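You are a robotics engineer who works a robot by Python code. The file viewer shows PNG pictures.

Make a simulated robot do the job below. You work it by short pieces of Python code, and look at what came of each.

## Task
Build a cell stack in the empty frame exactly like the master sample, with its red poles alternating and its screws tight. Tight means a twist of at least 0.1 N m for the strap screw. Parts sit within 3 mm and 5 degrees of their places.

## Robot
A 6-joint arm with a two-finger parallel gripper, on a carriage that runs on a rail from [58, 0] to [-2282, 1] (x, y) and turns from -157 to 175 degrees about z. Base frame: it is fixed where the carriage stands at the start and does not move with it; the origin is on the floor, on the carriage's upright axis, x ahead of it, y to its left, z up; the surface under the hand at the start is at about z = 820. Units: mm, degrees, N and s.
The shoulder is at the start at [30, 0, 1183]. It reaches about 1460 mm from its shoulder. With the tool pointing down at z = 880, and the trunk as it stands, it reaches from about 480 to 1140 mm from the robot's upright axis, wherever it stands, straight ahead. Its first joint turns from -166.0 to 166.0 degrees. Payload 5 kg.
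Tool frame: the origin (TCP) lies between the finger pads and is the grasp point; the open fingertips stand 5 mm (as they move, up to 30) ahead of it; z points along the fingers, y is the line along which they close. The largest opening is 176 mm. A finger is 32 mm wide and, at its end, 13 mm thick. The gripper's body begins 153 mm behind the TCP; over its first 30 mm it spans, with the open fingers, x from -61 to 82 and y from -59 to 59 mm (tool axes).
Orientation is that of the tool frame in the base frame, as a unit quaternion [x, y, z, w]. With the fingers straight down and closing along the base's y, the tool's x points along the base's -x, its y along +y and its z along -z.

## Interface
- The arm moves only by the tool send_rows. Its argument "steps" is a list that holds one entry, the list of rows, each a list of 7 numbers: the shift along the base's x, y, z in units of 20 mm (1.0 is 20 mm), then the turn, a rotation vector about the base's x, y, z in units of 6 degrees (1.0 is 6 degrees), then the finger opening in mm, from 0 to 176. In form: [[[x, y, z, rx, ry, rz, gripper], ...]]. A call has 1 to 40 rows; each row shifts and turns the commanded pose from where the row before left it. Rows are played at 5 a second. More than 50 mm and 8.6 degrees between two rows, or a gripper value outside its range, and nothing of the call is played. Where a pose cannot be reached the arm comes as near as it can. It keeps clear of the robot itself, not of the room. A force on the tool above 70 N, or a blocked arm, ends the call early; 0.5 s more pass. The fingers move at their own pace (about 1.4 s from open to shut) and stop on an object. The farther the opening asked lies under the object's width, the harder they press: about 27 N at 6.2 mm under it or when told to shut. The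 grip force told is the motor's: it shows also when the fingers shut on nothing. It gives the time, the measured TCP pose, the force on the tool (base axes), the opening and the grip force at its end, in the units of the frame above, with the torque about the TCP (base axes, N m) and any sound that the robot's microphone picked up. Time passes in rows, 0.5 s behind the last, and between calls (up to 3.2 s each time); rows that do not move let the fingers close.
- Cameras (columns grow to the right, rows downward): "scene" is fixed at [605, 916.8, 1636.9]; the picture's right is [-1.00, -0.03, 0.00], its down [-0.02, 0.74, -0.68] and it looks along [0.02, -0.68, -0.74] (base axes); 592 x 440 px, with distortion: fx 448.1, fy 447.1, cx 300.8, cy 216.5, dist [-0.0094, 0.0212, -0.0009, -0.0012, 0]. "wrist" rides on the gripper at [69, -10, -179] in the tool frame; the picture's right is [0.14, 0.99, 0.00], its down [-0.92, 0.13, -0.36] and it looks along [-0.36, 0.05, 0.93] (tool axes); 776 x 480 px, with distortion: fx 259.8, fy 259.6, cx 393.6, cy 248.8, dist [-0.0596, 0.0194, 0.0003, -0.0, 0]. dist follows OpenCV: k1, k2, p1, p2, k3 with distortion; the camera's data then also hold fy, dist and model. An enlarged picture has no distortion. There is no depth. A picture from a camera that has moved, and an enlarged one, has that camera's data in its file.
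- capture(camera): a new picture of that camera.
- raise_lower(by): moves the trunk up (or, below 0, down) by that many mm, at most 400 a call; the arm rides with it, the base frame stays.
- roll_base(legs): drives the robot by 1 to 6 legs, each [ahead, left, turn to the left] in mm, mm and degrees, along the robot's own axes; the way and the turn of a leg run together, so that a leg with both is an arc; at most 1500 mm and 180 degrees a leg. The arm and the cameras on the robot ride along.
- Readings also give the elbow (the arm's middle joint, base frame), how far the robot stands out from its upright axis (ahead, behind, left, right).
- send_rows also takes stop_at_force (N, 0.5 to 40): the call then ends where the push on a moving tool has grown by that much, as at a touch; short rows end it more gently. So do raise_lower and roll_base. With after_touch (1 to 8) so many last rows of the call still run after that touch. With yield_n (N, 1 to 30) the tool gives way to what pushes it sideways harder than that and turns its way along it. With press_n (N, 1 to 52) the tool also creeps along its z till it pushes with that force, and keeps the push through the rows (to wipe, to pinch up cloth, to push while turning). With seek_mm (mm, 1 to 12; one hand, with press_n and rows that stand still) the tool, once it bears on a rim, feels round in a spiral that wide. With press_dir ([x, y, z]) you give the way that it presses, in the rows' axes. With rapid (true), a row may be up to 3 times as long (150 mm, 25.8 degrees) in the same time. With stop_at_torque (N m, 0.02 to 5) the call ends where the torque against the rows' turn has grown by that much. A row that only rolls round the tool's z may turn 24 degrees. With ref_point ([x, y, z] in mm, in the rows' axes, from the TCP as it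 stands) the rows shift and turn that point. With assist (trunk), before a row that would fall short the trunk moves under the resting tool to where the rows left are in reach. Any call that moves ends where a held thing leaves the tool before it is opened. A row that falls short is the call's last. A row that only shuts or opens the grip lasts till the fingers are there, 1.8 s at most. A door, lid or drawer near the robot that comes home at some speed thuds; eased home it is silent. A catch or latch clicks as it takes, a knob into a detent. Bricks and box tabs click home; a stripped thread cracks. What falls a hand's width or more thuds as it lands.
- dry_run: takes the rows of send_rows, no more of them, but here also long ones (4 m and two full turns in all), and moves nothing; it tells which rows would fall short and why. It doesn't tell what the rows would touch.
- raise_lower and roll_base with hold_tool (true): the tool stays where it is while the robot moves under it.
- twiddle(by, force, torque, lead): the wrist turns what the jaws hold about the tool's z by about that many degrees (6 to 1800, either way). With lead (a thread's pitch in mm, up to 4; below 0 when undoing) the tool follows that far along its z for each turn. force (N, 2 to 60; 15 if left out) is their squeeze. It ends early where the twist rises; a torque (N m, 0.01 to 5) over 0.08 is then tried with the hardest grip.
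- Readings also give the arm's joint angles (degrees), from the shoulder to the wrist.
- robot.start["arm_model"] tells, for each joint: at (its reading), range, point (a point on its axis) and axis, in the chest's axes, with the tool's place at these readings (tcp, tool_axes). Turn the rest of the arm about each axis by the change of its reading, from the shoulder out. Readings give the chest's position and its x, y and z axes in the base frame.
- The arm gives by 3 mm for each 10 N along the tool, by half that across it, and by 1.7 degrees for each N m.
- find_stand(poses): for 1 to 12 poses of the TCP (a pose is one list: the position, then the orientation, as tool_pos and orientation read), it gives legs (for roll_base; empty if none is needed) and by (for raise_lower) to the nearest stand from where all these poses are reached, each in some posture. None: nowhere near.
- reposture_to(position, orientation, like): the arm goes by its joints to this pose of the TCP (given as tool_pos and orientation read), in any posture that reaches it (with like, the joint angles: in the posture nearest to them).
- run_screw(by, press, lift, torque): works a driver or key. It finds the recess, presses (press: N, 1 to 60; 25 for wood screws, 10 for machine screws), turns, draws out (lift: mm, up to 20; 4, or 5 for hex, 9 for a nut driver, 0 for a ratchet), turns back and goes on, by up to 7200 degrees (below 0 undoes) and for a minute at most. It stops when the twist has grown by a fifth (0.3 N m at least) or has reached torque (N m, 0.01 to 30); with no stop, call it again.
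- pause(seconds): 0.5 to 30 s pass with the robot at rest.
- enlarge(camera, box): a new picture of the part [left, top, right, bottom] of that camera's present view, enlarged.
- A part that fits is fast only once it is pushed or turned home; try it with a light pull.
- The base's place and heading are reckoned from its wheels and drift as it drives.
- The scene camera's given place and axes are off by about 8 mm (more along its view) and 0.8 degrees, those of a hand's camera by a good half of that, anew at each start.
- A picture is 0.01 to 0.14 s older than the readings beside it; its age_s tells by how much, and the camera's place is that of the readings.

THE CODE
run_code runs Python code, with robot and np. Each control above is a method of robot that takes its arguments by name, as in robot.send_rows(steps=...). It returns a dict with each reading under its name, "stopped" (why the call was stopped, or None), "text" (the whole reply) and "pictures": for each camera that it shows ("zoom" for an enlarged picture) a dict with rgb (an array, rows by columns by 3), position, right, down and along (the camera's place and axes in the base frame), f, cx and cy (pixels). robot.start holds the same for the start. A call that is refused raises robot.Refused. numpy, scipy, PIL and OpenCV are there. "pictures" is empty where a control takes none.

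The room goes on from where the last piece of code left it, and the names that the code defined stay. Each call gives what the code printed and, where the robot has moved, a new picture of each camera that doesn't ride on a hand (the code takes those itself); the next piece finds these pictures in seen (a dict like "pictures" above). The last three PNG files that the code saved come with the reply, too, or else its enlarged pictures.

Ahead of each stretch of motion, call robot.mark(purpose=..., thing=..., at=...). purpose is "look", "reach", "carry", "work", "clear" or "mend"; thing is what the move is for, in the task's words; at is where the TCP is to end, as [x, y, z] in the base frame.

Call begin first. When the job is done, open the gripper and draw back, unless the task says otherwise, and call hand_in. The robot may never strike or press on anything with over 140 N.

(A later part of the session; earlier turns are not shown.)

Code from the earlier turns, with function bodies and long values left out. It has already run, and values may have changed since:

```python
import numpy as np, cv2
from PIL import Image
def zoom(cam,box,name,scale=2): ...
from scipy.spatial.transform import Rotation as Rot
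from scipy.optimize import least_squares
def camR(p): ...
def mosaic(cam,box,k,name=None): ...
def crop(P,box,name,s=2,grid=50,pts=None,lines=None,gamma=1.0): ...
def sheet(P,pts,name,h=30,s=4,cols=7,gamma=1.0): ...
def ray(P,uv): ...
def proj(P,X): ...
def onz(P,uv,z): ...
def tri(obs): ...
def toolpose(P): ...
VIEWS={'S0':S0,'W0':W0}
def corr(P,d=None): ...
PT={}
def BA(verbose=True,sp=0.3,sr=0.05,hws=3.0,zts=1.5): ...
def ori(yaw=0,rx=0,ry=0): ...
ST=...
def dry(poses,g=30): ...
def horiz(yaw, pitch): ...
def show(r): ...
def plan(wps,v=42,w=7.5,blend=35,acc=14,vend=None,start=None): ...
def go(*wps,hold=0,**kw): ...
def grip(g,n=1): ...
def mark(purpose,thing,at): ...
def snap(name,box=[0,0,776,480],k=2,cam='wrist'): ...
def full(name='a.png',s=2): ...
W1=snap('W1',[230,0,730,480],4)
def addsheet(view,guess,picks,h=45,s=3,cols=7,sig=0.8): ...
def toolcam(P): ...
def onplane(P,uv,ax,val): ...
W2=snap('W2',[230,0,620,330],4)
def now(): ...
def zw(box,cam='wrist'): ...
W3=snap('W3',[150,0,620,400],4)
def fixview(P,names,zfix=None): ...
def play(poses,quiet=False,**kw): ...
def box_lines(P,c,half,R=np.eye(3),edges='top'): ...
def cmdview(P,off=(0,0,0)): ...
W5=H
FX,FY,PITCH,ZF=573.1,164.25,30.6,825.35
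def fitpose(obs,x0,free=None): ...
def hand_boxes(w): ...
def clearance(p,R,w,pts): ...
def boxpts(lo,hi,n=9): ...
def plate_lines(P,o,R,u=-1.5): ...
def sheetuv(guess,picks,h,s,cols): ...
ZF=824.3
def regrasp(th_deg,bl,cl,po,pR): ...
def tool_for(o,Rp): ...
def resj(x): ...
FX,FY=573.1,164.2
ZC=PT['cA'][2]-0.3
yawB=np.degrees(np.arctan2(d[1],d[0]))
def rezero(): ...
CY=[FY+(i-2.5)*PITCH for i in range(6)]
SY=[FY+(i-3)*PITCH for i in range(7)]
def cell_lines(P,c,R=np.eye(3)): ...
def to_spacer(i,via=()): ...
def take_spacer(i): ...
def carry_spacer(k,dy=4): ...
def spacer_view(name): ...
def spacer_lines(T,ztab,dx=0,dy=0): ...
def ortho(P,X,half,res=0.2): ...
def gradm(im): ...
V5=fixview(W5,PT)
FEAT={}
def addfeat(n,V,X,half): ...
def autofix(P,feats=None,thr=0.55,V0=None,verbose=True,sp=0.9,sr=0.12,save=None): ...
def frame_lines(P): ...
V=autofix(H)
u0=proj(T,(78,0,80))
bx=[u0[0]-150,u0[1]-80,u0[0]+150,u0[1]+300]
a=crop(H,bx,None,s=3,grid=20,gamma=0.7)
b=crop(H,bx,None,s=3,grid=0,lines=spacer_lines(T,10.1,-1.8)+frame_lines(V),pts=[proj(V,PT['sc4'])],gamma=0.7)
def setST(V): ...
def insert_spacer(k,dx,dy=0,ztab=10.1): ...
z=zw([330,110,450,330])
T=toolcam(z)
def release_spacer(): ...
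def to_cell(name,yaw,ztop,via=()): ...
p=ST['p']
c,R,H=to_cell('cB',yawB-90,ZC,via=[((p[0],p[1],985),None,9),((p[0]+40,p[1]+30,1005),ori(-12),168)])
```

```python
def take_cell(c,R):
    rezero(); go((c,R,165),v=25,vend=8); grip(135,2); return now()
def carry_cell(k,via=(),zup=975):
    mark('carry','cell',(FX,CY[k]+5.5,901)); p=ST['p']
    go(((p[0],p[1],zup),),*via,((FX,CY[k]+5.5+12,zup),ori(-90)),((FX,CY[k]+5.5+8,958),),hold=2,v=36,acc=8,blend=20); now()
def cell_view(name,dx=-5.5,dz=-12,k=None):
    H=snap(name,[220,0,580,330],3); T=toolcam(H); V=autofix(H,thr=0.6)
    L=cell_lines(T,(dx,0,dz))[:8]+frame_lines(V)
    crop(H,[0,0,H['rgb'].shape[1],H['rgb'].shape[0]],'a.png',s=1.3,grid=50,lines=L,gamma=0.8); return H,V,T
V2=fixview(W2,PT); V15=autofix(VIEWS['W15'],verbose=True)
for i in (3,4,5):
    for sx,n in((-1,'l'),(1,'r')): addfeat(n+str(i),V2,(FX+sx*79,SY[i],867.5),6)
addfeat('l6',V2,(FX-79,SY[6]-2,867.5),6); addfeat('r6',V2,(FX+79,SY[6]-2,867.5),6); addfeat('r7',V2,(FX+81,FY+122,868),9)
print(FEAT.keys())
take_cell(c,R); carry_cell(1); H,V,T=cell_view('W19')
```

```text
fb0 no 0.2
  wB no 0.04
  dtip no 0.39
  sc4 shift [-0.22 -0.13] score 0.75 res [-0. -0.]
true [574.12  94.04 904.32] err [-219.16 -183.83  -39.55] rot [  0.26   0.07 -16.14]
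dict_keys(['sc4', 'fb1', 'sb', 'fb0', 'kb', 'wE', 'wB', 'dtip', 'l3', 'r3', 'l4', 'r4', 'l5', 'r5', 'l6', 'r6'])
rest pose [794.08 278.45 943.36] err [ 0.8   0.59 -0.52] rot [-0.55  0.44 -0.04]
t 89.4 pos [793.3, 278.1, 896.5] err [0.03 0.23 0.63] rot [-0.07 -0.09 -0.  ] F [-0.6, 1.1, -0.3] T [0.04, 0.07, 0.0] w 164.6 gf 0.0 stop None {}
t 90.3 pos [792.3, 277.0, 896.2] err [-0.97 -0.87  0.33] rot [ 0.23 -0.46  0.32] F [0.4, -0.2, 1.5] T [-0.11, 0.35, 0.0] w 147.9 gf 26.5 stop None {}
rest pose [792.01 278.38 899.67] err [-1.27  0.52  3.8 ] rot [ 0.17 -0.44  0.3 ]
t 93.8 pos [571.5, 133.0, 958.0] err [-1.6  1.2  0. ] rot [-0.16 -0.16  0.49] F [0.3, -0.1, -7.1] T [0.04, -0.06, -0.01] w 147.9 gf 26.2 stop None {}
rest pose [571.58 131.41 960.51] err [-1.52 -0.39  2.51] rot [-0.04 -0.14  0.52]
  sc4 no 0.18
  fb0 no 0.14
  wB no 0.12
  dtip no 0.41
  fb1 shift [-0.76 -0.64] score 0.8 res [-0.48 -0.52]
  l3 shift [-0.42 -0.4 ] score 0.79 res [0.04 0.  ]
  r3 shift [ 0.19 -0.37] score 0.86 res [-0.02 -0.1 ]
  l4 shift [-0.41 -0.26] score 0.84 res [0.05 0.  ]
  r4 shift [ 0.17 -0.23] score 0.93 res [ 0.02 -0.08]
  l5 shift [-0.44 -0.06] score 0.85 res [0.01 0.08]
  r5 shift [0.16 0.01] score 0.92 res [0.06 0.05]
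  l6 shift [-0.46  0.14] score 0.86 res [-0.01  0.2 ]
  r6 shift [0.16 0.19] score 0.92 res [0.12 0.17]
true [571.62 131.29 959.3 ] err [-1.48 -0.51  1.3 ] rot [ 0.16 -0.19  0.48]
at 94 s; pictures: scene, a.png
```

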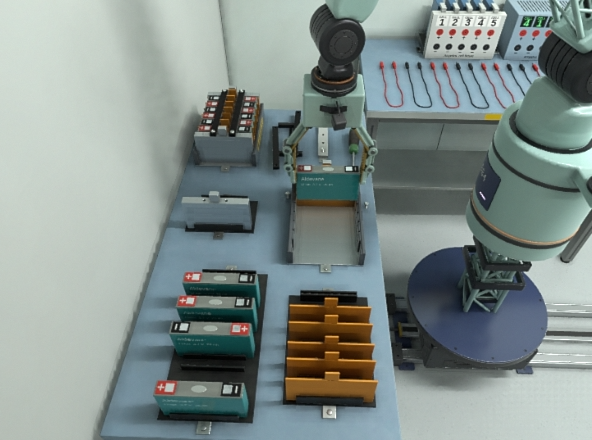

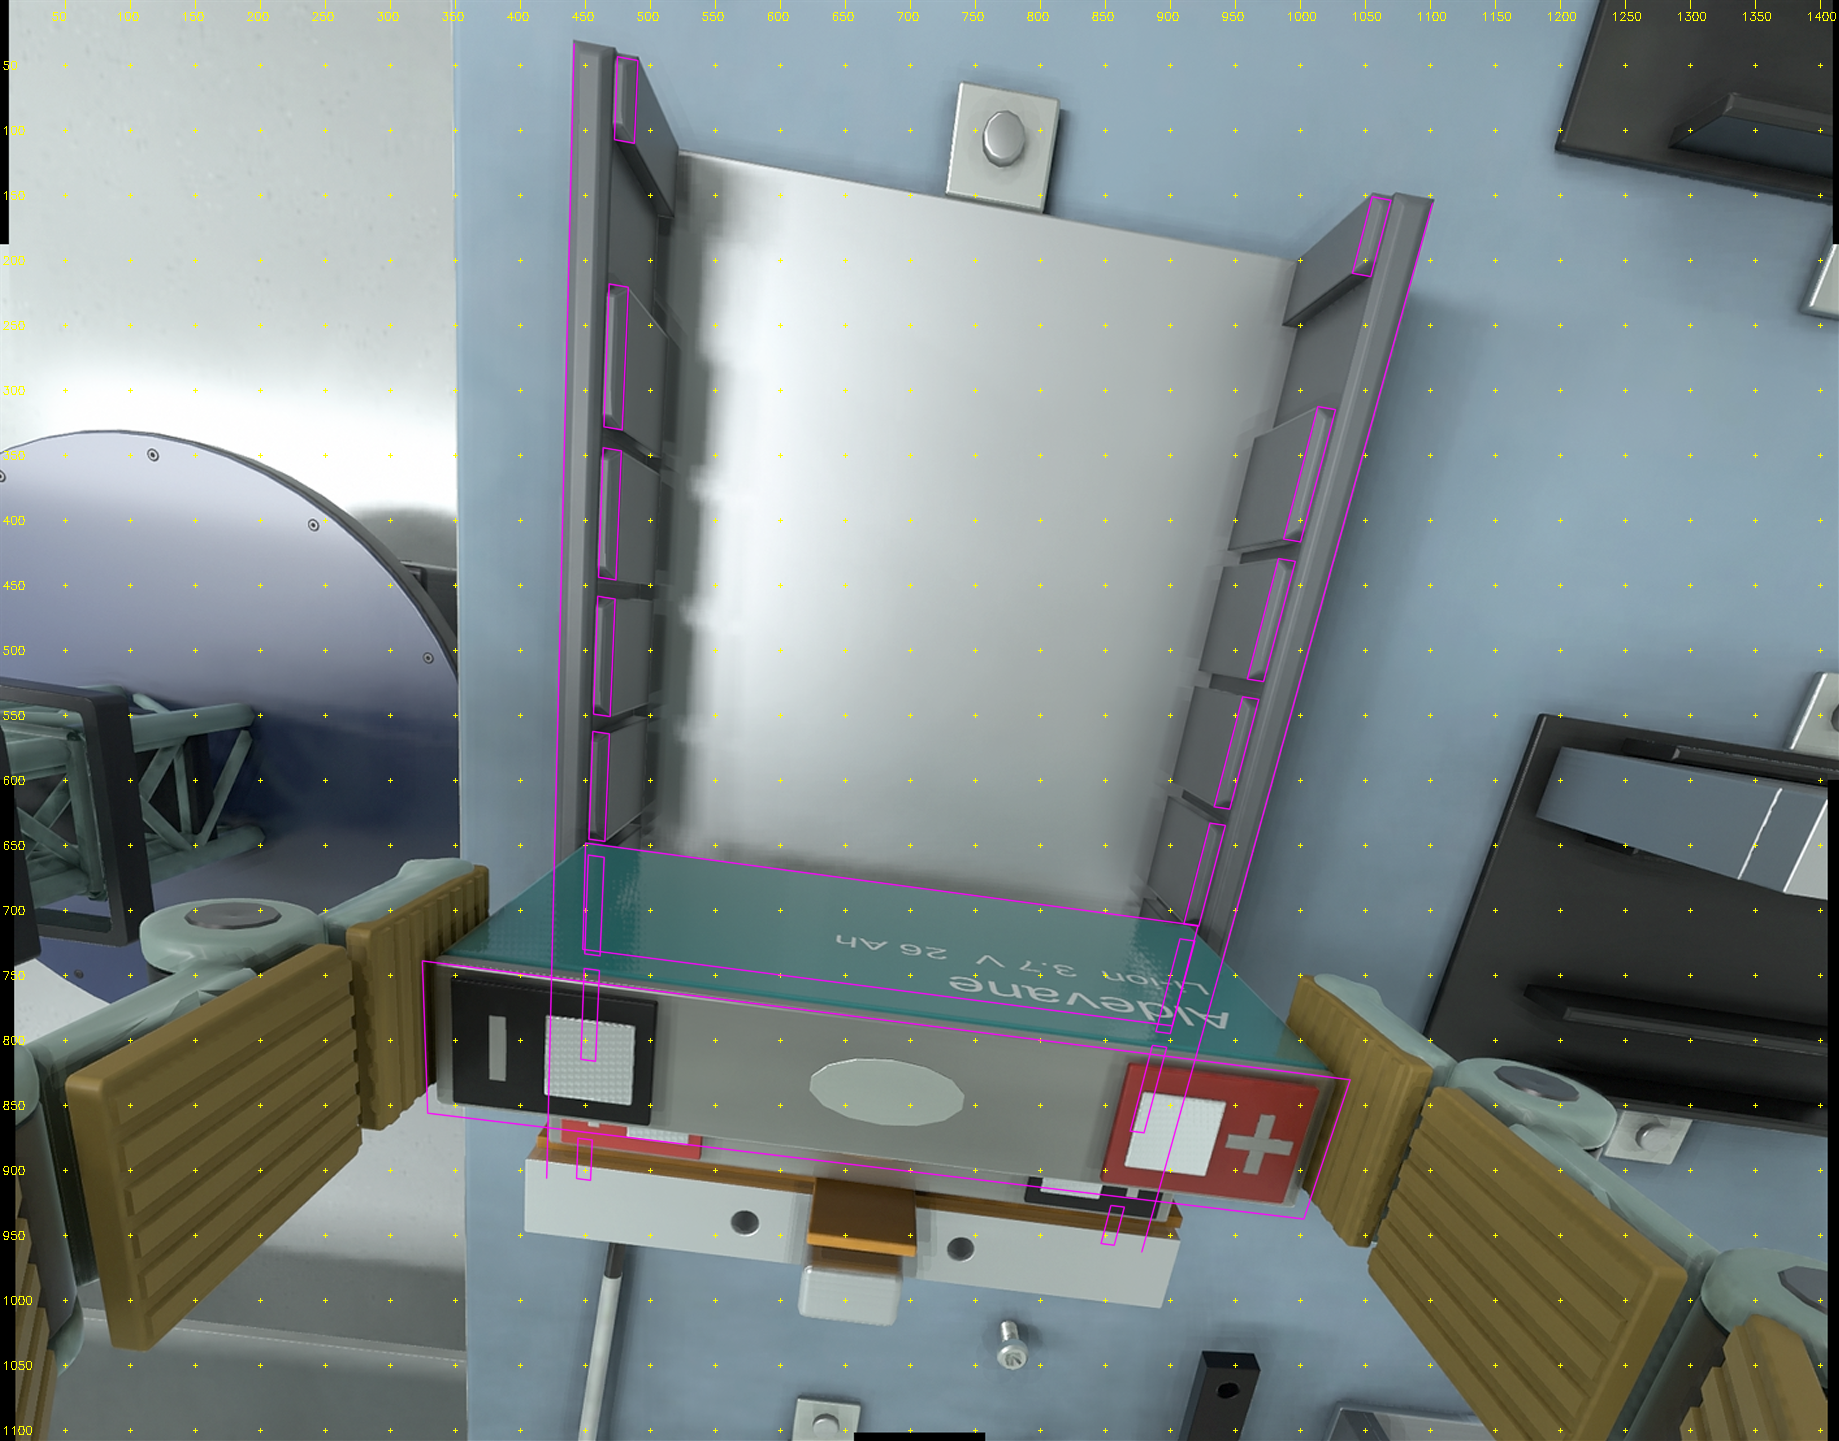

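```python
def insert_cell(k,dx,dz):
    zs=ZF+88.6+dz; y=CY[k]-dx
    go(((FX,y+5,950),ori(-90)),((FX,y+3,zs+9),),((FX,y-0.6,zs+2),),((FX,y-0.6,zs-0.8),),v=10,vend=3,blend=3,stop_at_force=10,hold=1); now(); print('above seat',ST['p'][2]-zs)
def check_cell(k,name):
    H=snap(name,[220,0,580,330],3); V=autofix(H,thr=0.6,verbose=False); print('true',V['tool'],(Rot.from_matrix(V['toolR'])*ST['R'].inv()).as_rotvec(degrees=True))
    u0=proj(V,(FX,CY[k],900)); L=box_lines(V,(FX,CY[k],ZF+44.3),(74,13.25,44.3),edges='all')[:8]
    crop(H,[u0[0]-400,u0[1]-260,u0[0]+400,u0[1]+260],'a.png',s=2.2,grid=50,lines=L,gamma=0.8); return H,V
setST(V); insert_cell(1,-5.3,-10.5); H,V=check_cell(1,'W20')
```

```text
t 96.7 pos [573.4, 124.1, 900.6] err [ 0.3  1.1 -1. ] rot [ 0.   -0.49 -0.  ] F [-0.8, 0.2, -3.6] T [0.08, -0.2, 0.07] w 147.9 gf 26.2 stop None {}
rest pose [573.09 123.37 903.17] err [-0.01  0.37  1.57] rot [ 0.04 -0.41  0.1 ]
above seat -0.7999999999999545
true [573.17 123.46 903.08] [ 0.02 -0.4   0.07]
at 97 s; pictures: scene, a.png
```

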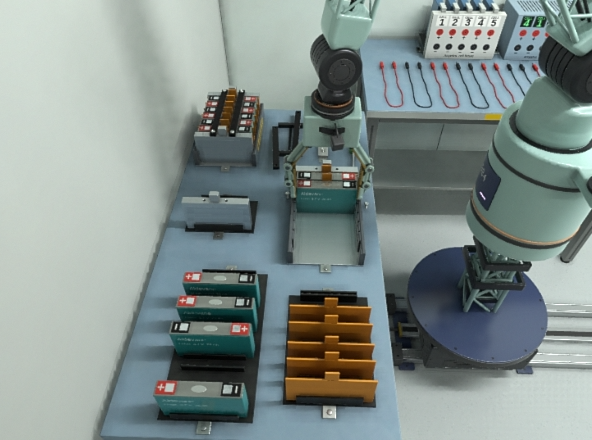

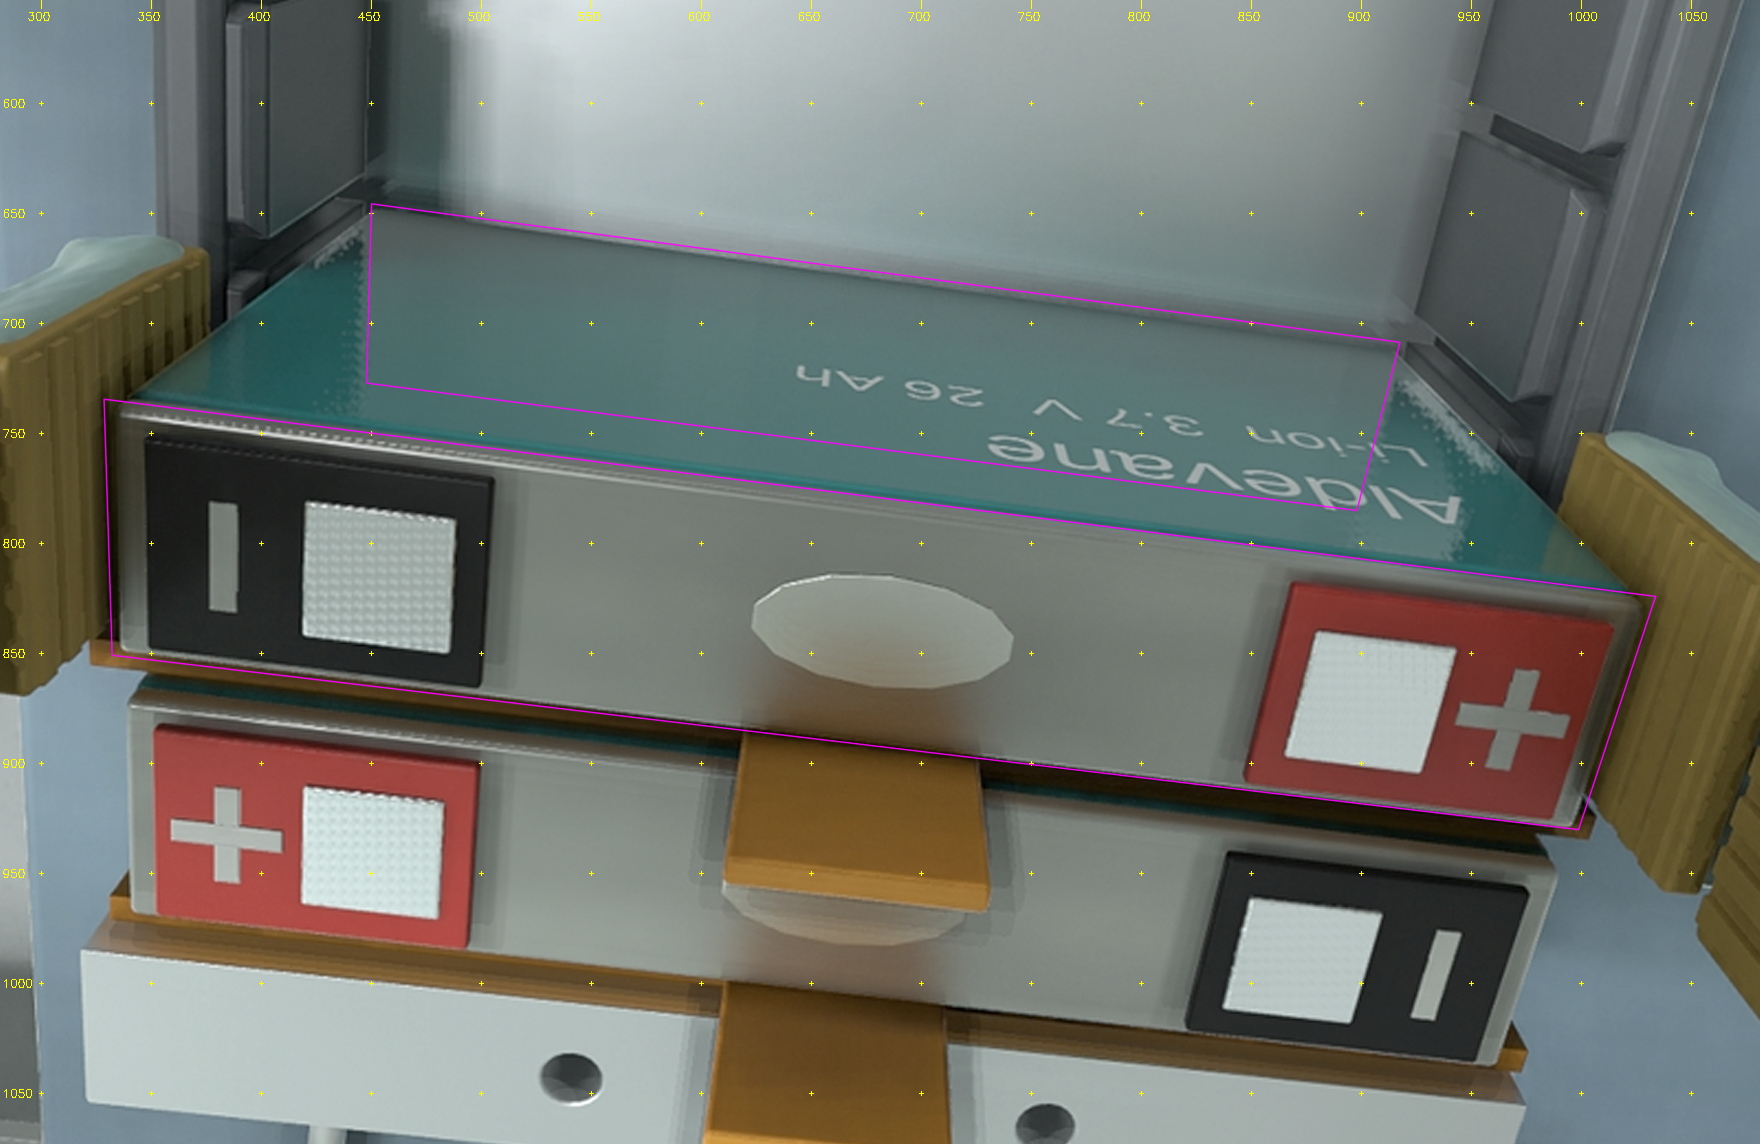

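```python
def release_cell():
    mark('clear','cell',ST['p']+[0,0,60]); grip(160,1)
def spacer_fix(name,dx=-1.0):
    H=snap(name,[200,80,620,300],4); V=autofix(H,thr=0.6); T=toolcam(H)
    # near top end of the held spacer, from the orange run along its top edge
    xs=np.arange(70,86,0.1); U=proj(T,np.c_[xs,np.zeros_like(xs),np.full_like(xs,35.9)]).astype(np.float32)
    col=cv2.remap(H['rgb'],U[:,0:1],U[:,1:2],cv2.INTER_LINEAR)[:,0].astype(float); o=col[:,0]-col[:,2]
    dx=xs[np.where(o>o[:20].mean()/2)[0].max()]-78; print('dx',dx)
    u0=proj(T,(78,0,80)); bx=[u0[0]-150,u0[1]-80,u0[0]+150,u0[1]+300]
    a=crop(H,bx,None,s=3,grid=20,gamma=0.7); b=crop(H,bx,None,s=3,grid=0,lines=spacer_lines(T,10.1,dx)+frame_lines(V),gamma=0.7)
    Image.fromarray(np.hstack([a,b])).save('a.png'); return V,dx
def fetch_spacer(i,k,name):
    p=ST['p']
    to_spacer(i,via=[((p[0],p[1]+2,965),None,160),((p[0],p[1]+60,1005),ori(-75),16)])
    take_spacer(i); carry_spacer(k); return spacer_fix(name)
setST(V); release_cell(); V,dx=fetch_spacer(2,2,'W21')
```

```text
t 98.0 pos [573.8, 124.1, 900.8] err [ 0.63  0.64 -2.28] rot [-0.1  -0.01 -0.07] F [-0.6, 0.3, 0.6] T [0.01, 0.0, 0.01] w 159.6 gf 0.1 stop None {}
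t 101.9 pos [567.3, 460.2, 971.9] err [-0.8  1.6 -3.1] rot [-0.34  0.11 -0.34] F [0.0, -0.5, -0.6] T [-0.04, 0.02, 0.01] w 16.3 gf 0.0 stop None {}
rest pose [567.45 458.74 972.54] err [-0.65  0.14 -2.46] rot [-0.36  0.12 -0.44]
t 103.1 pos [569.1, 458.1, 943.3] err [ 1.  -0.5 -0.1] rot [ 0.11 -0.34  0.  ] F [-0.6, 1.0, 0.1] T [-0.03, 0.0, 0.0] w 16.3 gf 0.0 stop None {}
t 103.8 pos [569.1, 458.1, 943.3] err [ 1.  -0.5 -0.1] rot [ 0.23 -0.46  0.11] F [-0.6, 0.6, -0.7] T [-0.01, -0.02, 0.0] w 2.8 gf 21.5 stop None {}
rest pose [569.97 457.02 944.75] err [ 1.87 -1.58  1.35] rot [ 0.15 -0.39  0.12]
t 108.2 pos [573.9, 137.2, 998.9] err [ 0.8 -0.4  1.9] rot [0.11 0.   0.11] F [-0.3, 0.7, -0.1] T [-0.01, 0.05, -0.03] w 2.8 gf 21.5 stop None {}
rest pose [575.16 137.42 999.3 ] err [ 2.06 -0.18  2.3 ] rot [0.16 0.05 0.18]
  fb0 no 0.35
  l3 no 0.4
  r3 no 0.16
  l4 no 0.35
  r4 no 0.25
  l5 no 0.39
  r5 no 0.34
  l6 no 0.39
  sc4 shift [0.43 0.63] score 0.8 res [-0.05  0.08]
  fb1 shift [ 0.16 -0.03] score 0.9 res [-0.05 -0.45]
  sb shift [0.05 0.36] score 0.78 res [-0.1   0.04]
  kb shift [0.66 0.54] score 0.9 res [ 0.04 -0.06]
  wE shift [0.26 0.82] score 0.91 res [-0.12  0.34]
  wB shift [0.72 0.64] score 0.62 res [0.13 0.05]
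  dtip shift [0.58 0.6 ] score 0.9 res [0.02 0.09]
  r6 shift [0.34 0.38] score 0.84 res [ 0.17 -0.16]
true [574.42 136.59 999.49] err [ 1.32 -1.01  2.49] rot [ 0.23 -0.05  0.14]
dx 0.9999999999994884
at 108 s; pictures: scene, a.png
```

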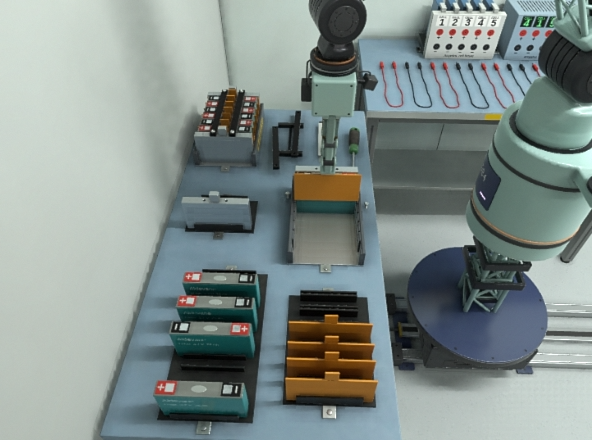

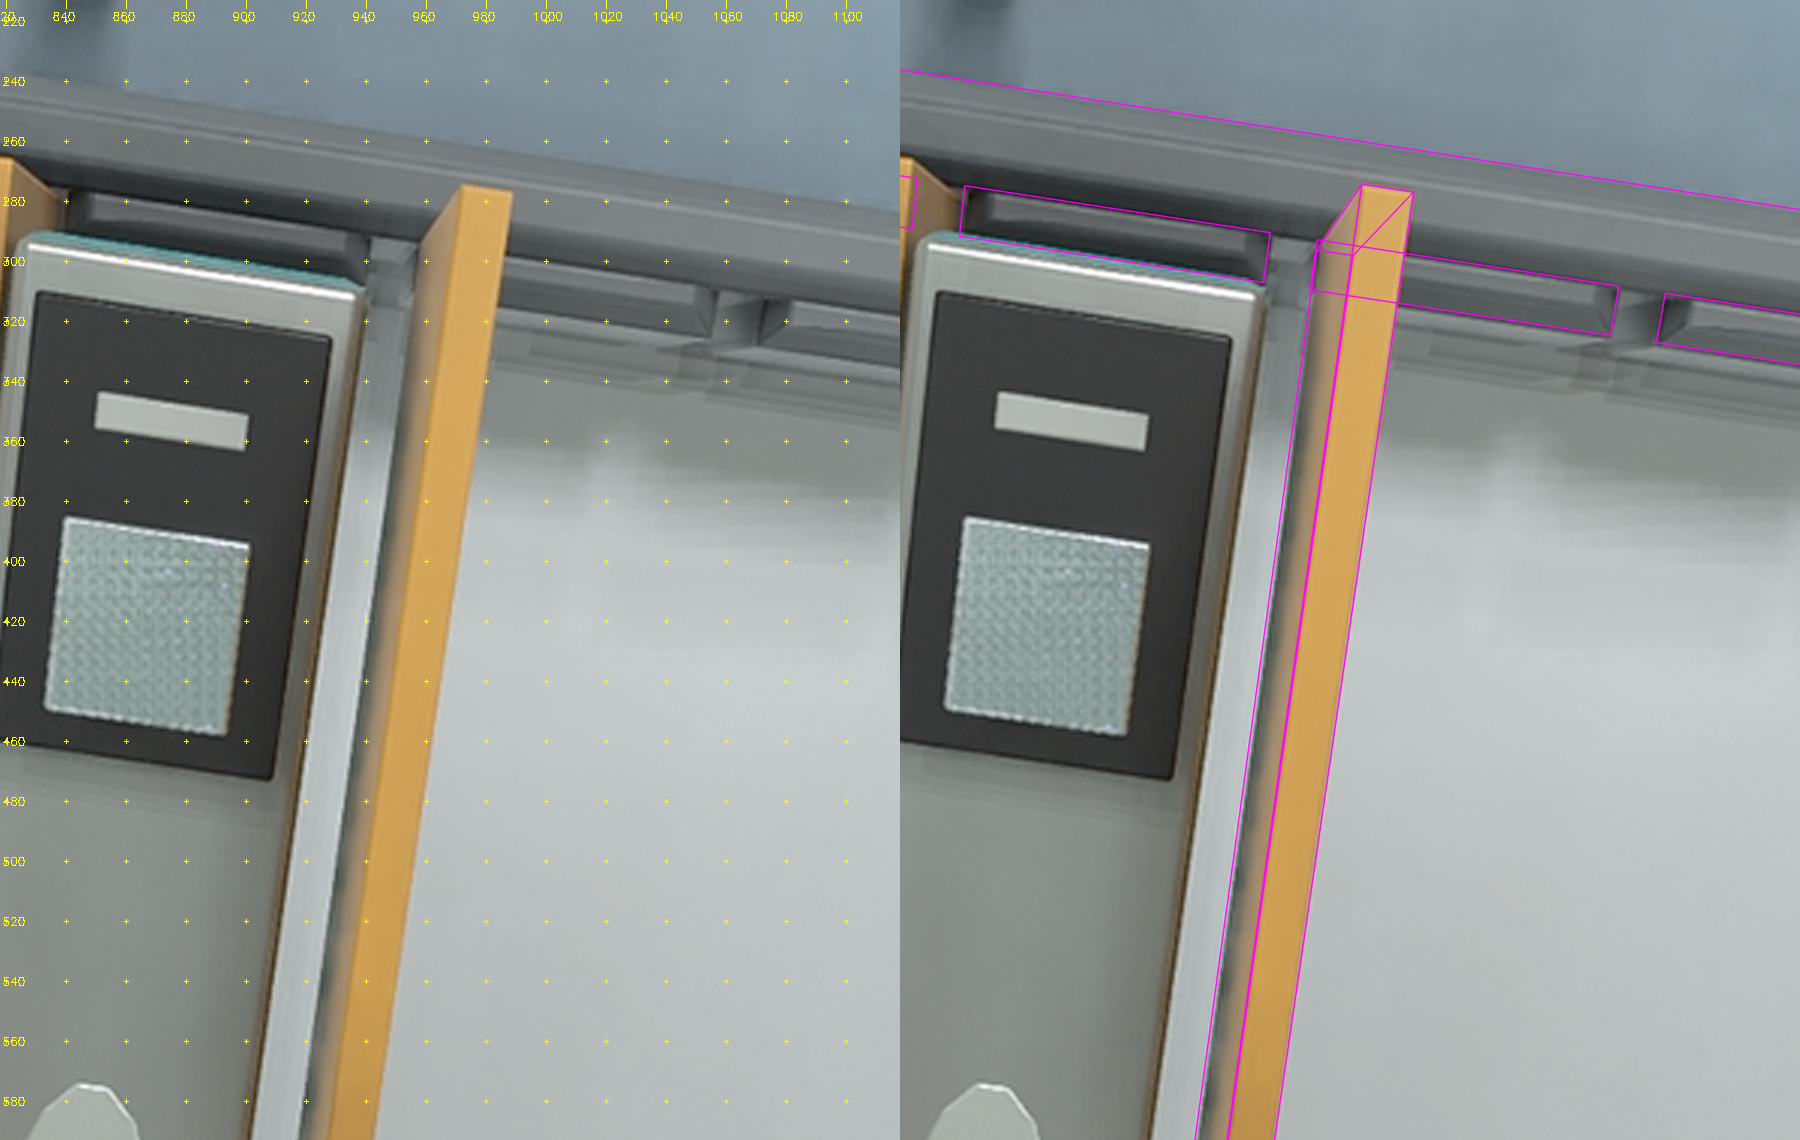

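```python
setST(V); r=insert_spacer(2,1.3,ztab=10.6)
ZC2=PT['cC'][2]-0.3
if ST['p'][2]<947:
    release_spacer(); p=ST['p']
    c,R,H=to_cell('cE',-90,ZC2,via=[((p[0],p[1],985),None,9),((p[0]+30,p[1]+50,1005),ori(-12),168)])
```

```text
STOPPED: stopped in row 8: the force on the tool changed by as much as was asked; the commanded pose now lies on the row's line, as far along as the tool got
t 111.2 pos [573.2, 134.1, 945.5] err [-1.2  0.4  0. ] rot [-0.11 -0.11  0.  ] F [-0.8, 0.6, -0.1] T [0.03, -0.02, 0.03] w 2.8 gf 21.1 stop stopped in row 8: the force on the tool changed by as much as was asked; the commanded pose now lies on the row's line, as far along as the tool got {}
rest pose [574.84 134.06 945.87] err [0.44 0.36 0.37] rot [-0.26 -0.06  0.05]
above seat 0.8000000000000682
t 111.9 pos [573.2, 134.1, 945.5] err [-1.2  0.4  0. ] rot [-0.11 -0.11  0.  ] F [0.2, 0.0, 0.5] T [0.0, 0.02, -0.02] w 7.9 gf 0.0 stop None {}
t 116.1 pos [788.7, 518.2, 946.1] err [ 0.66  0.23 -1.56] rot [-0.08  0.4   0.08] F [-0.1, -0.7, -0.1] T [0.04, -0.01, -0.02] w 168.3 gf 0.0 stop None {}
rest pose [787.97 519.39 946.57] err [-0.06  1.41 -1.09] rot [0.01 0.4  0.1 ]
at 116 s; pictures: scene, a.png
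```

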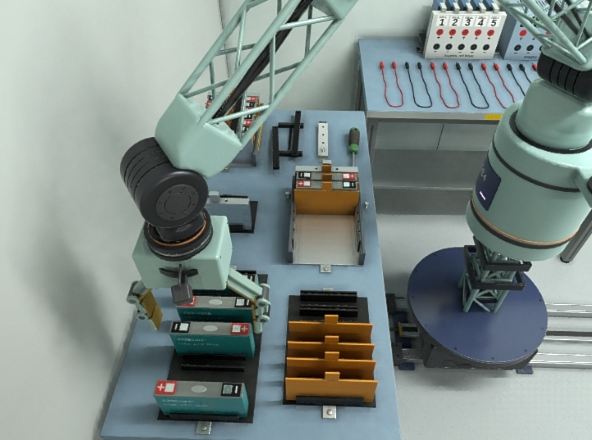

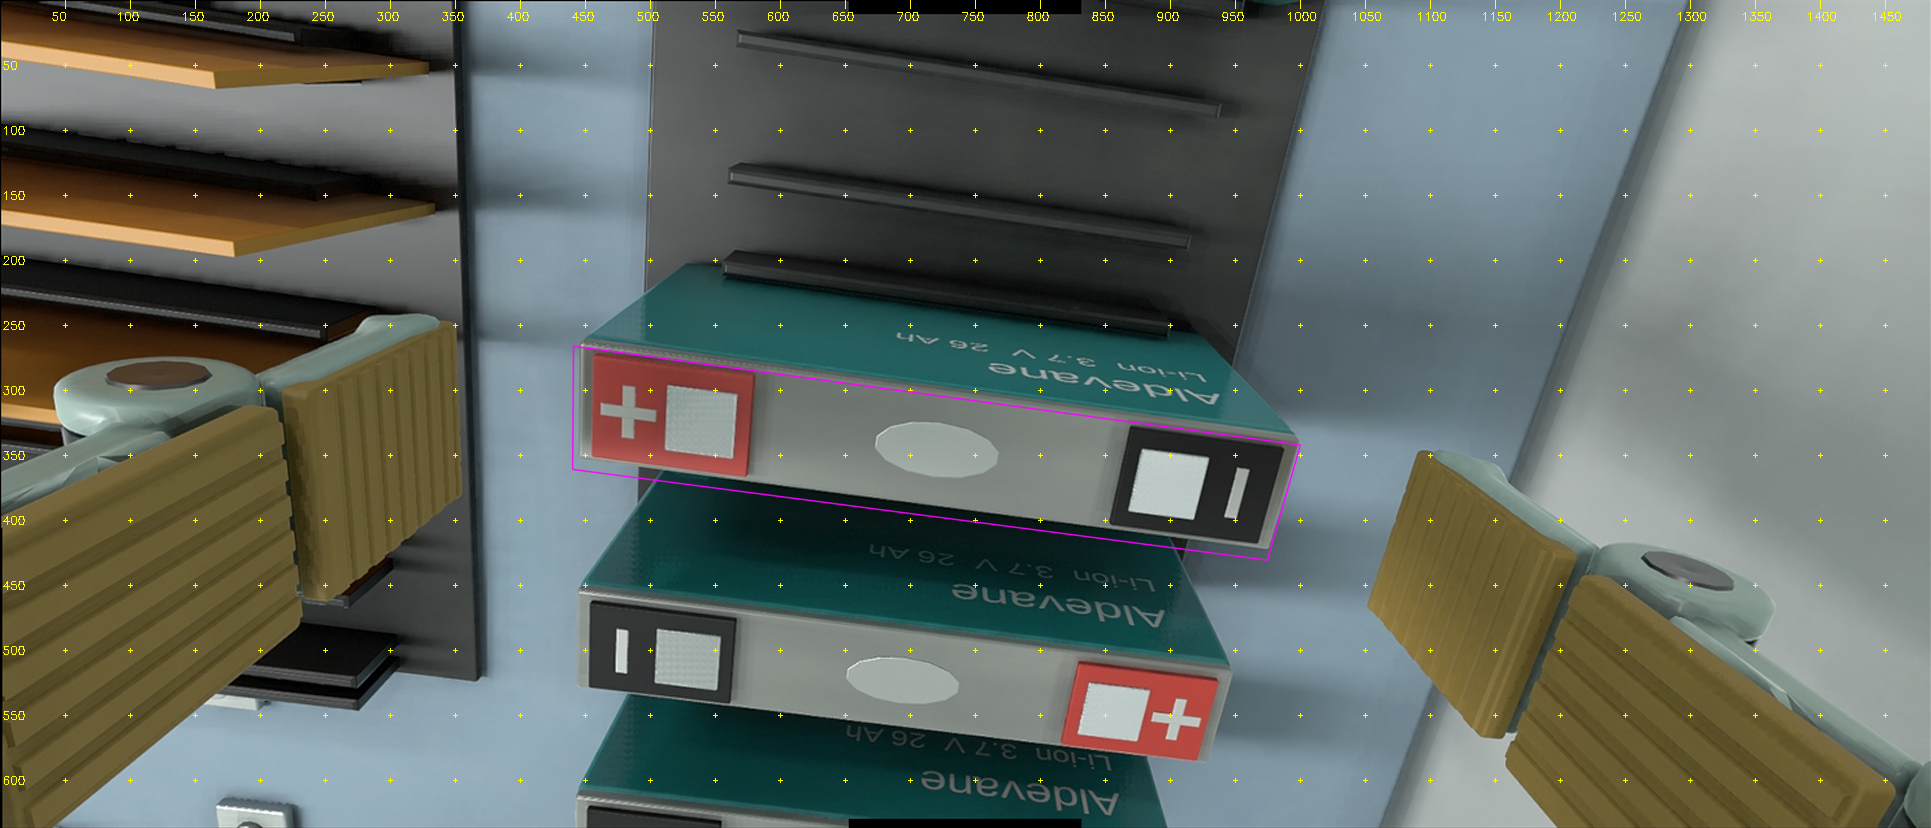

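```python
T=toolcam(H); dzv=ST['p'][2]-1.2-PT['cE'][2]
Xv=onz(T,(720.5,346),dzv); print(Xv)
VENT=gradm(ortho(T,Xv,15))
def vent(H,dz,guess=(-5.5,0)):
    T=toolcam(H); X=np.array([guess[0],guess[1],dz]); m=cv2.matchTemplate(gradm(ortho(T,X,15+5)),VENT,cv2.TM_CCOEFF_NORMED)
    j,i=np.unravel_index(m.argmax(),m.shape); c0=(len(m)-1)/2; X=X+[(i-c0)*.2,(j-c0)*.2,0]; print('vent',X,round(float(m.max()),2)); return X
def take_cell(H,ztop,R):
    rezero(); X=vent(H,ST['p'][2]-ztop-0.3); c=ST['p']+ST['R'].apply(X)+R.apply([5.5,0,0]); c[2]=ztop-12; print(c)
    go((c,R,165),v=25,vend=8); grip(135,2); return now()
take_cell(H,ZC2,R); carry_cell(2,via=[((640,300,1008),)],zup=1008); H,V,T=cell_view('W22'); vent(H,-12)
```

```text
[-5.15  0.76 34.53]
rest pose [787.97 519.39 946.57] err [-0.06  1.41 -1.09] rot [0.01 0.4  0.1 ]
vent [-5.1   0.8  34.42] 1.0
[788.83 519.3  899.66]
t 117.2 pos [787.3, 519.5, 900.6] err [-1.53  0.2   0.94] rot [-0.24  0.08  0.16] F [-0.8, -0.3, -0.3] T [-0.03, 0.02, 0.0] w 165.3 gf 0.1 stop None {}
t 118.2 pos [787.6, 519.3, 900.8] err [-1.23 -0.    1.14] rot [-0.16 -0.49  0.08] F [-0.7, 0.7, -1.1] T [0.09, -0.34, 0.03] w 147.8 gf 26.3 stop None {}
rest pose [789.09 519.11 900.44] err [ 0.26 -0.19  0.78] rot [-0.02 -0.44  0.1 ]
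t 122.8 pos [573.0, 162.1, 957.6] err [-0.1 -0.3 -0.4] rot [ 0.16 -0.16  0.16] F [0.2, 0.3, -6.7] T [0.01, -0.04, -0.01] w 147.8 gf 27.0 stop None {}
rest pose [572.62 162.69 959.38] err [-0.48  0.29  1.38] rot [ 0.08 -0.21  0.06]
  sc4 no 0.11
  fb0 no 0.28
  wB no 0.45
  dtip no 0.1
  l3 no 0.54
  r3 no 0.37
  fb1 shift [0.17 0.51] score 0.76 res [-0.39 -1.03]
  wE shift [0.17 1.85] score 0.71 res [-0.27  0.18]
  l4 shift [0.47 1.56] score 0.8 res [0.11 0.11]
  r4 shift [0.75 1.28] score 0.85 res [ 0.02 -0.12]
  l5 shift [0.48 1.6 ] score 0.83 res [0.1  0.06]
  r5 shift [0.78 1.46] score 0.84 res [ 0.06 -0.01]
  l6 shift [0.49 1.64] score 0.84 res [0.08 0.04]
  r6 shift [0.83 1.61] score 0.89 res [0.11 0.09]
true [572.03 161.03 958.72] err [-1.07 -1.37  0.72] rot [ 0.17 -0.25  0.08]
vent [ -6.9   0.2 -12. ] 0.67
at 123 s; pictures: scene, a.png
```

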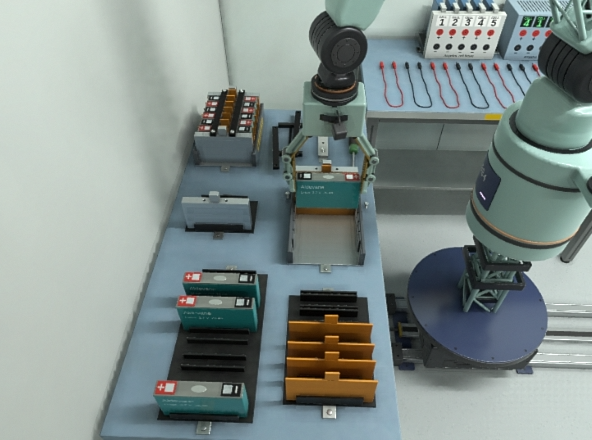

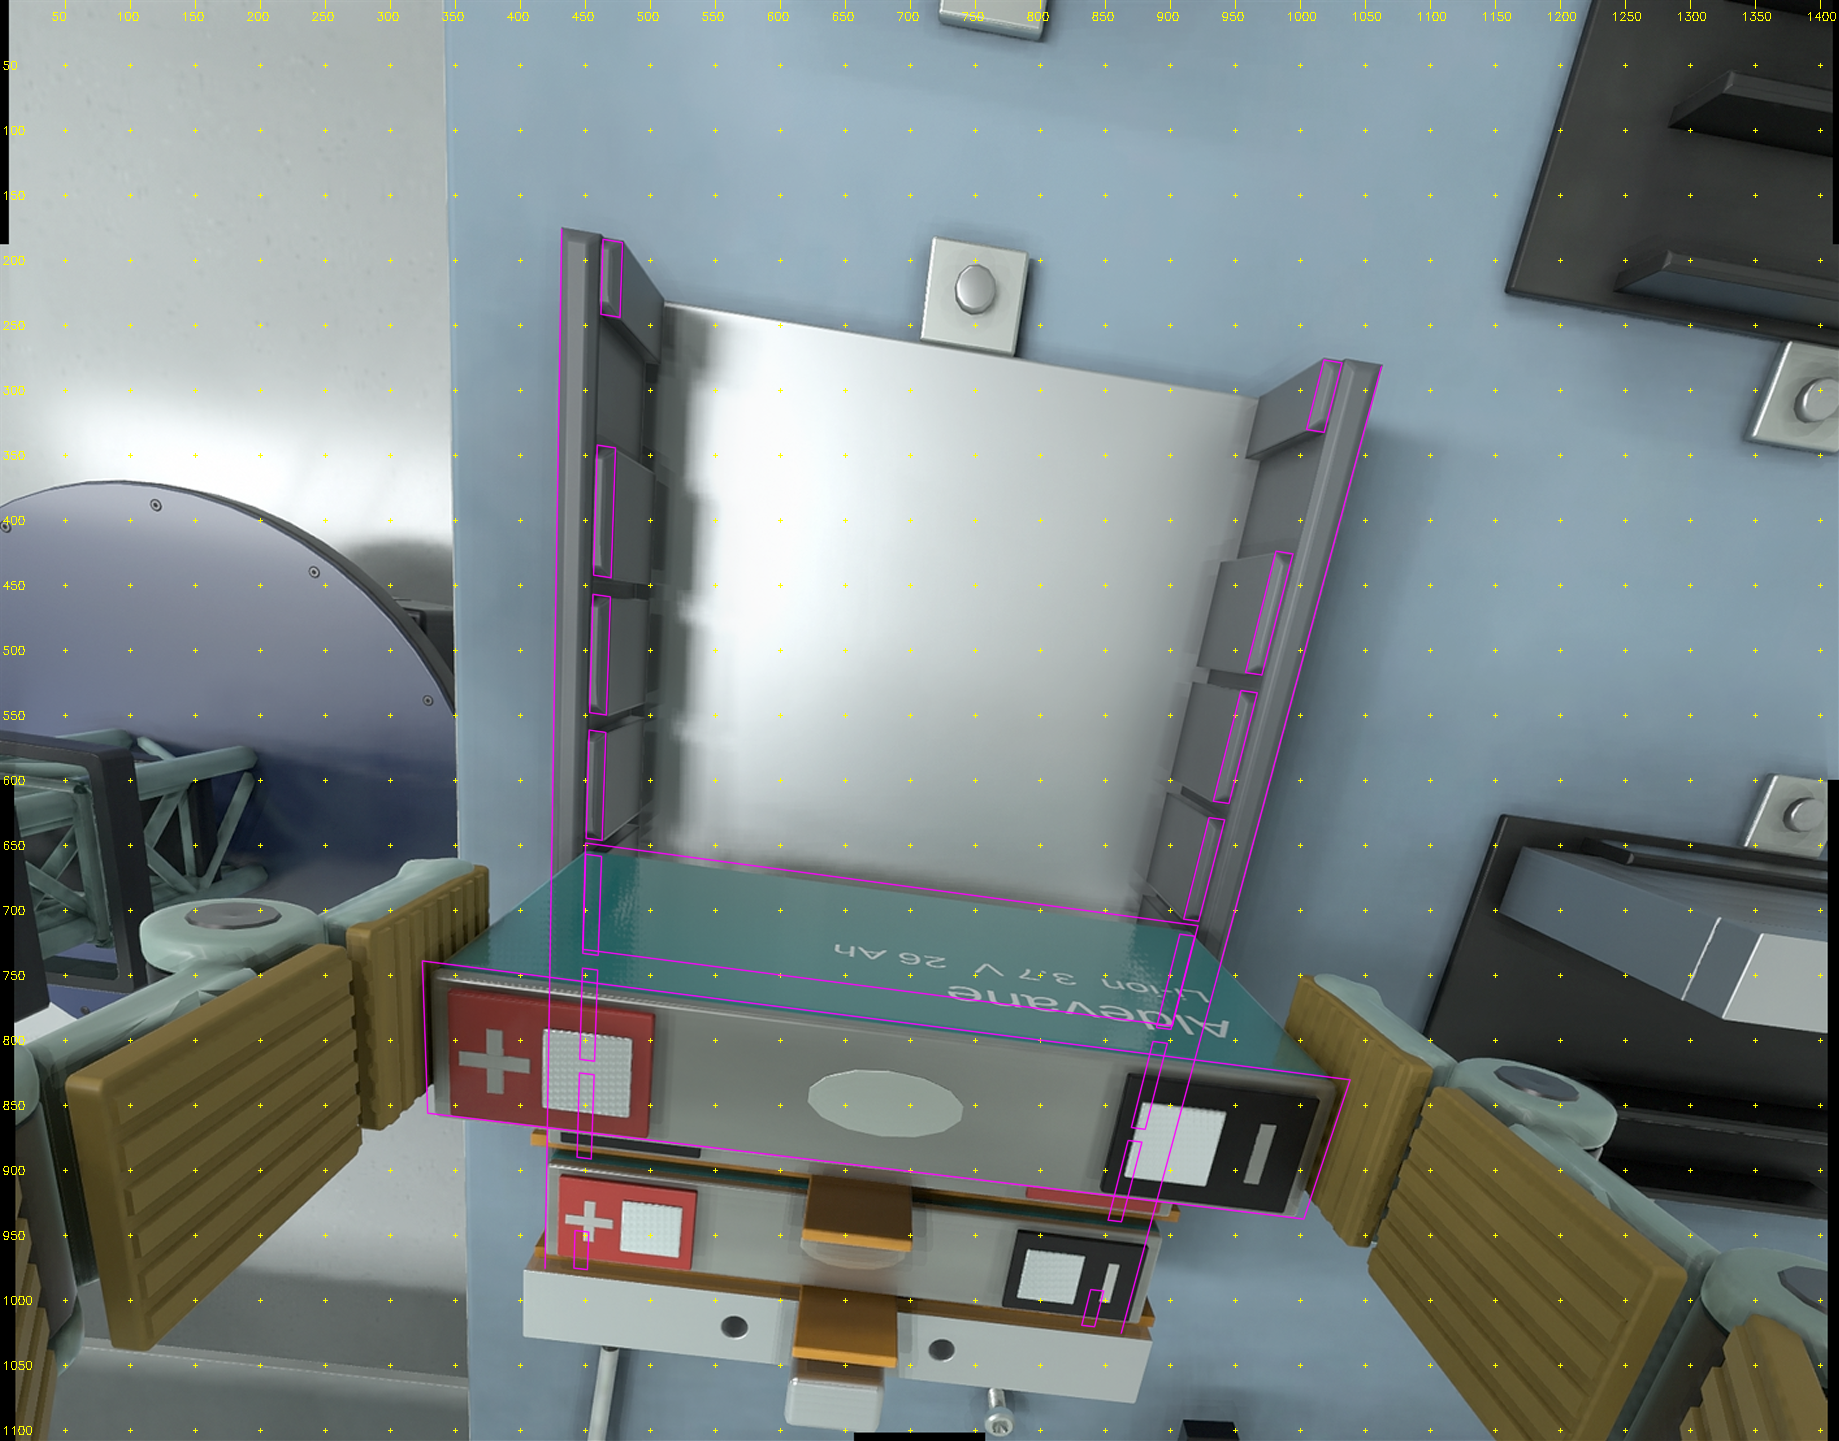

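```python
setST(V); insert_cell(2,-7.2,-11.3); H,V=check_cell(2,'W23')
```

```text
t 125.7 pos [574.5, 157.3, 900.6] err [ 1.4  1.8 -0.2] rot [-0.08 -0.41  0.16] F [-0.7, -0.9, -5.3] T [-0.05, -0.15, -0.04] w 147.8 gf 26.7 stop None {}
rest pose [574.13 156.83 902.47] err [1.03 1.33 1.67] rot [-0.05 -0.44  0.13]
above seat -0.7999999999999545
true [573.91 155.8  901.63] [ 0.19 -0.46  0.11]
at 126 s; pictures: scene, a.png
```

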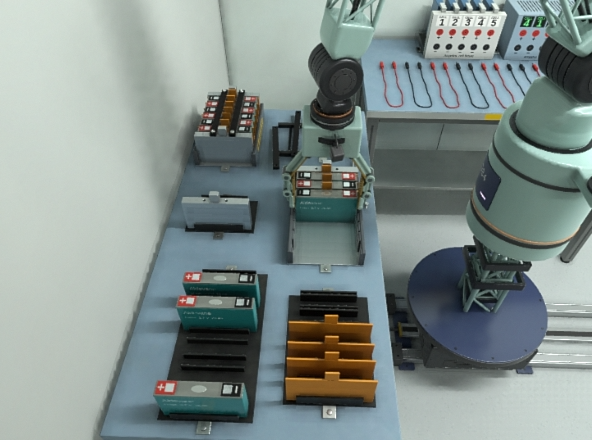

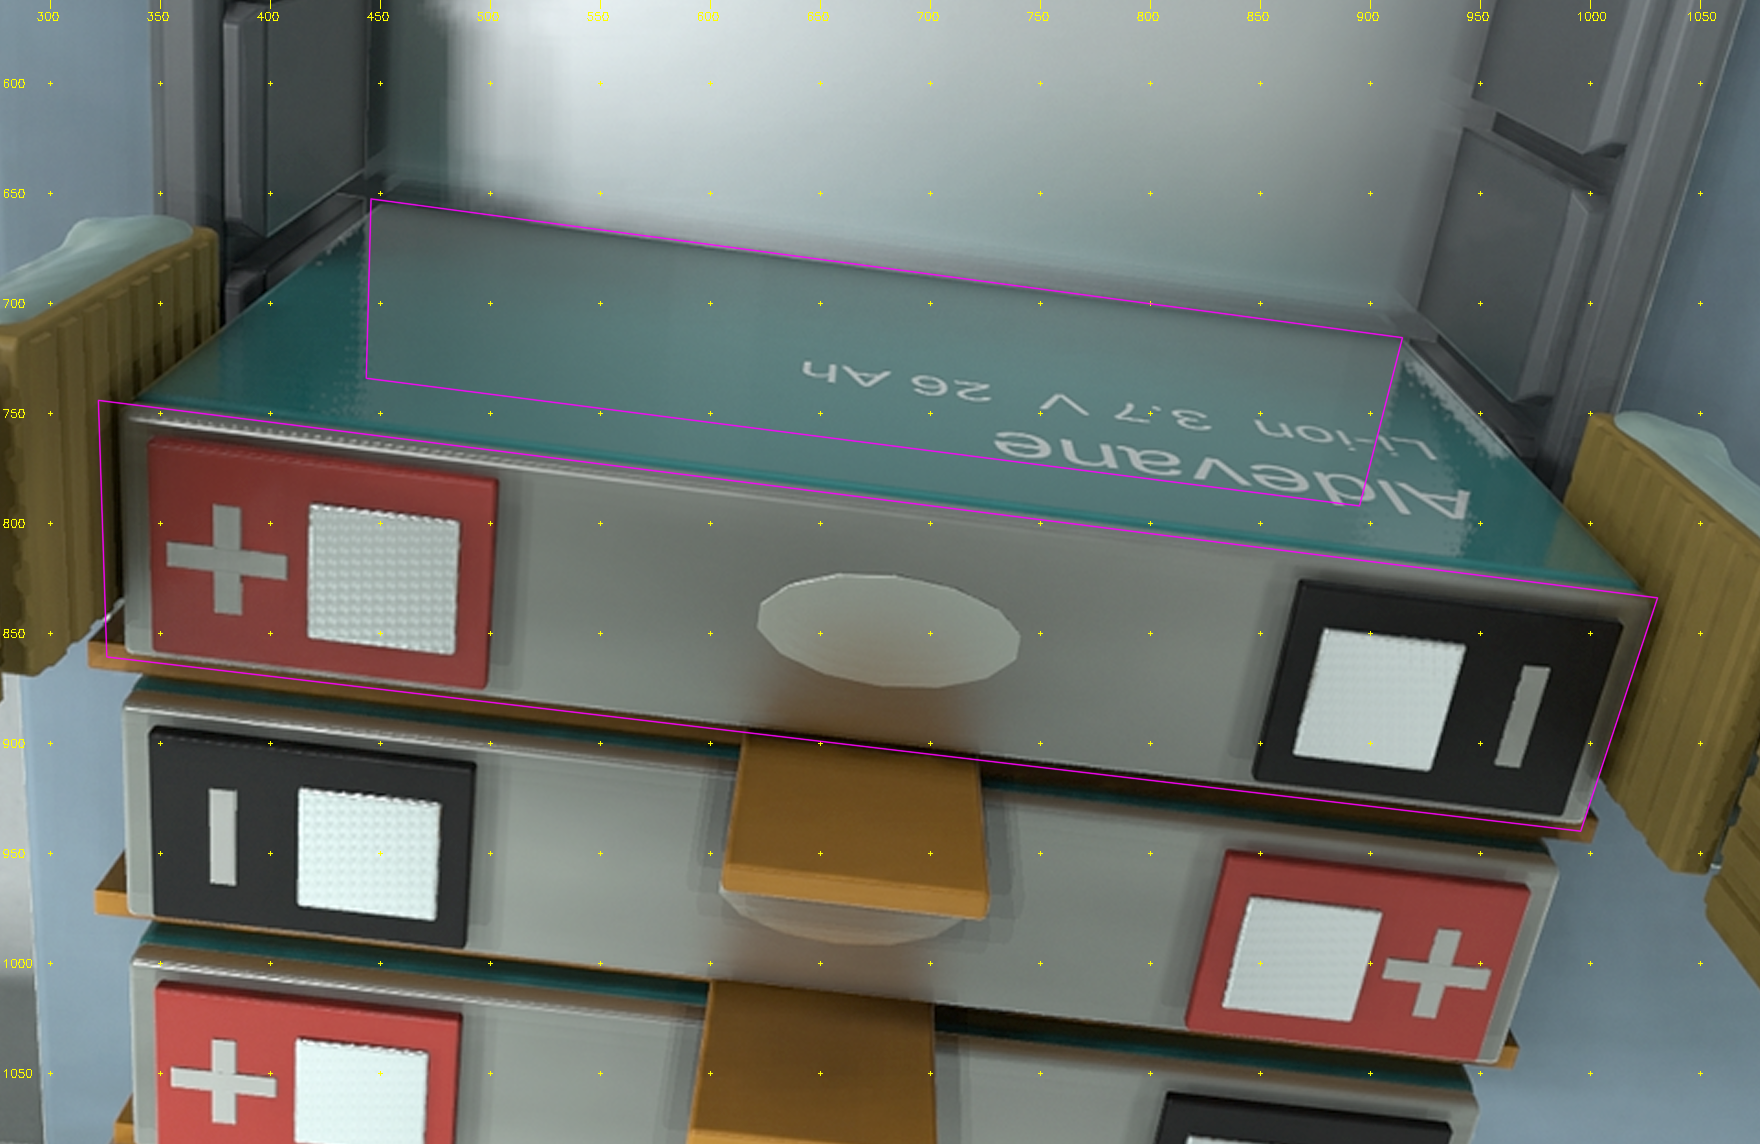

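```python
release_cell(); V,dx=fetch_spacer(3,3,'W24')
```

```text
t 126.6 pos [574.5, 156.1, 899.8] err [ 1.4  0.6 -1. ] rot [ 0.    0.   -0.16] F [0.7, -0.1, 0.3] T [0.01, 0.04, 0.0] w 159.3 gf 0.0 stop None {}
t 130.4 pos [568.8, 496.3, 973.8] err [ 0.7  1.7 -1.2] rot [-0.11  0.   -0.23] F [0.2, 0.2, 0.1] T [-0.12, 0.03, 0.05] w 16.6 gf 0.0 stop None {}
rest pose [569.79 495.69 976.14] err [1.69 1.09 1.14] rot [-0.23 -0.03 -0.25]
t 131.6 pos [568.2, 494.7, 942.3] err [ 0.1  0.1 -1.1] rot [ 0.34 -0.11  0.23] F [-0.7, 0.2, -0.4] T [-0.04, 0.01, 0.02] w 16.6 gf 0.1 stop None {}
t 132.5 pos [568.1, 494.6, 942.4] err [ 0.  0. -1.] rot [ 0.34 -0.11  0.23] F [0.1, 0.2, 1.2] T [-0.03, 0.02, 0.01] w 2.7 gf 20.4 stop None {}
rest pose [568.25 494.7  941.95] err [ 0.15  0.1  -1.45] rot [ 0.36 -0.04  0.24]
t 136.8 pos [572.2, 168.2, 996.2] err [-0.9  0.  -0.8] rot [ 0.34 -0.11  0.23] F [0.4, 0.0, 0.0] T [0.0, 0.01, -0.03] w 2.7 gf 21.2 stop None {}
rest pose [573.78 167.81 996.94] err [ 0.68 -0.39 -0.06] rot [ 0.33 -0.12  0.24]
  fb0 no 0.29
  wB no 0.44
  l3 no 0.35
  r3 no 0.17
  l4 no 0.39
  r4 no 0.15
  l5 no 0.39
  r5 no 0.21
  l6 no 0.46
  r6 no 0.29
  sc4 shift [1.55 0.17] score 0.72 res [-0.1  -0.02]
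  fb1 shift [ 1.24 -0.84] score 0.87 res [ 0.1  -0.13]
  sb shift [ 1.17 -1.33] score 0.74 res [ 0.06 -0.26]
  kb shift [1.6  0.36] score 0.86 res [0.09 0.07]
  wE shift [1.31 0.06] score 0.87 res [-0.21  0.68]
  dtip shift [1.64 0.33] score 0.87 res [0.06 0.01]
true [572.37 167.28 998.11] err [-0.73 -0.92  1.11] rot [ 0.5  -0.09  0.22]
dx -0.6000000000004206
at 137 s; pictures: scene, a.png
```

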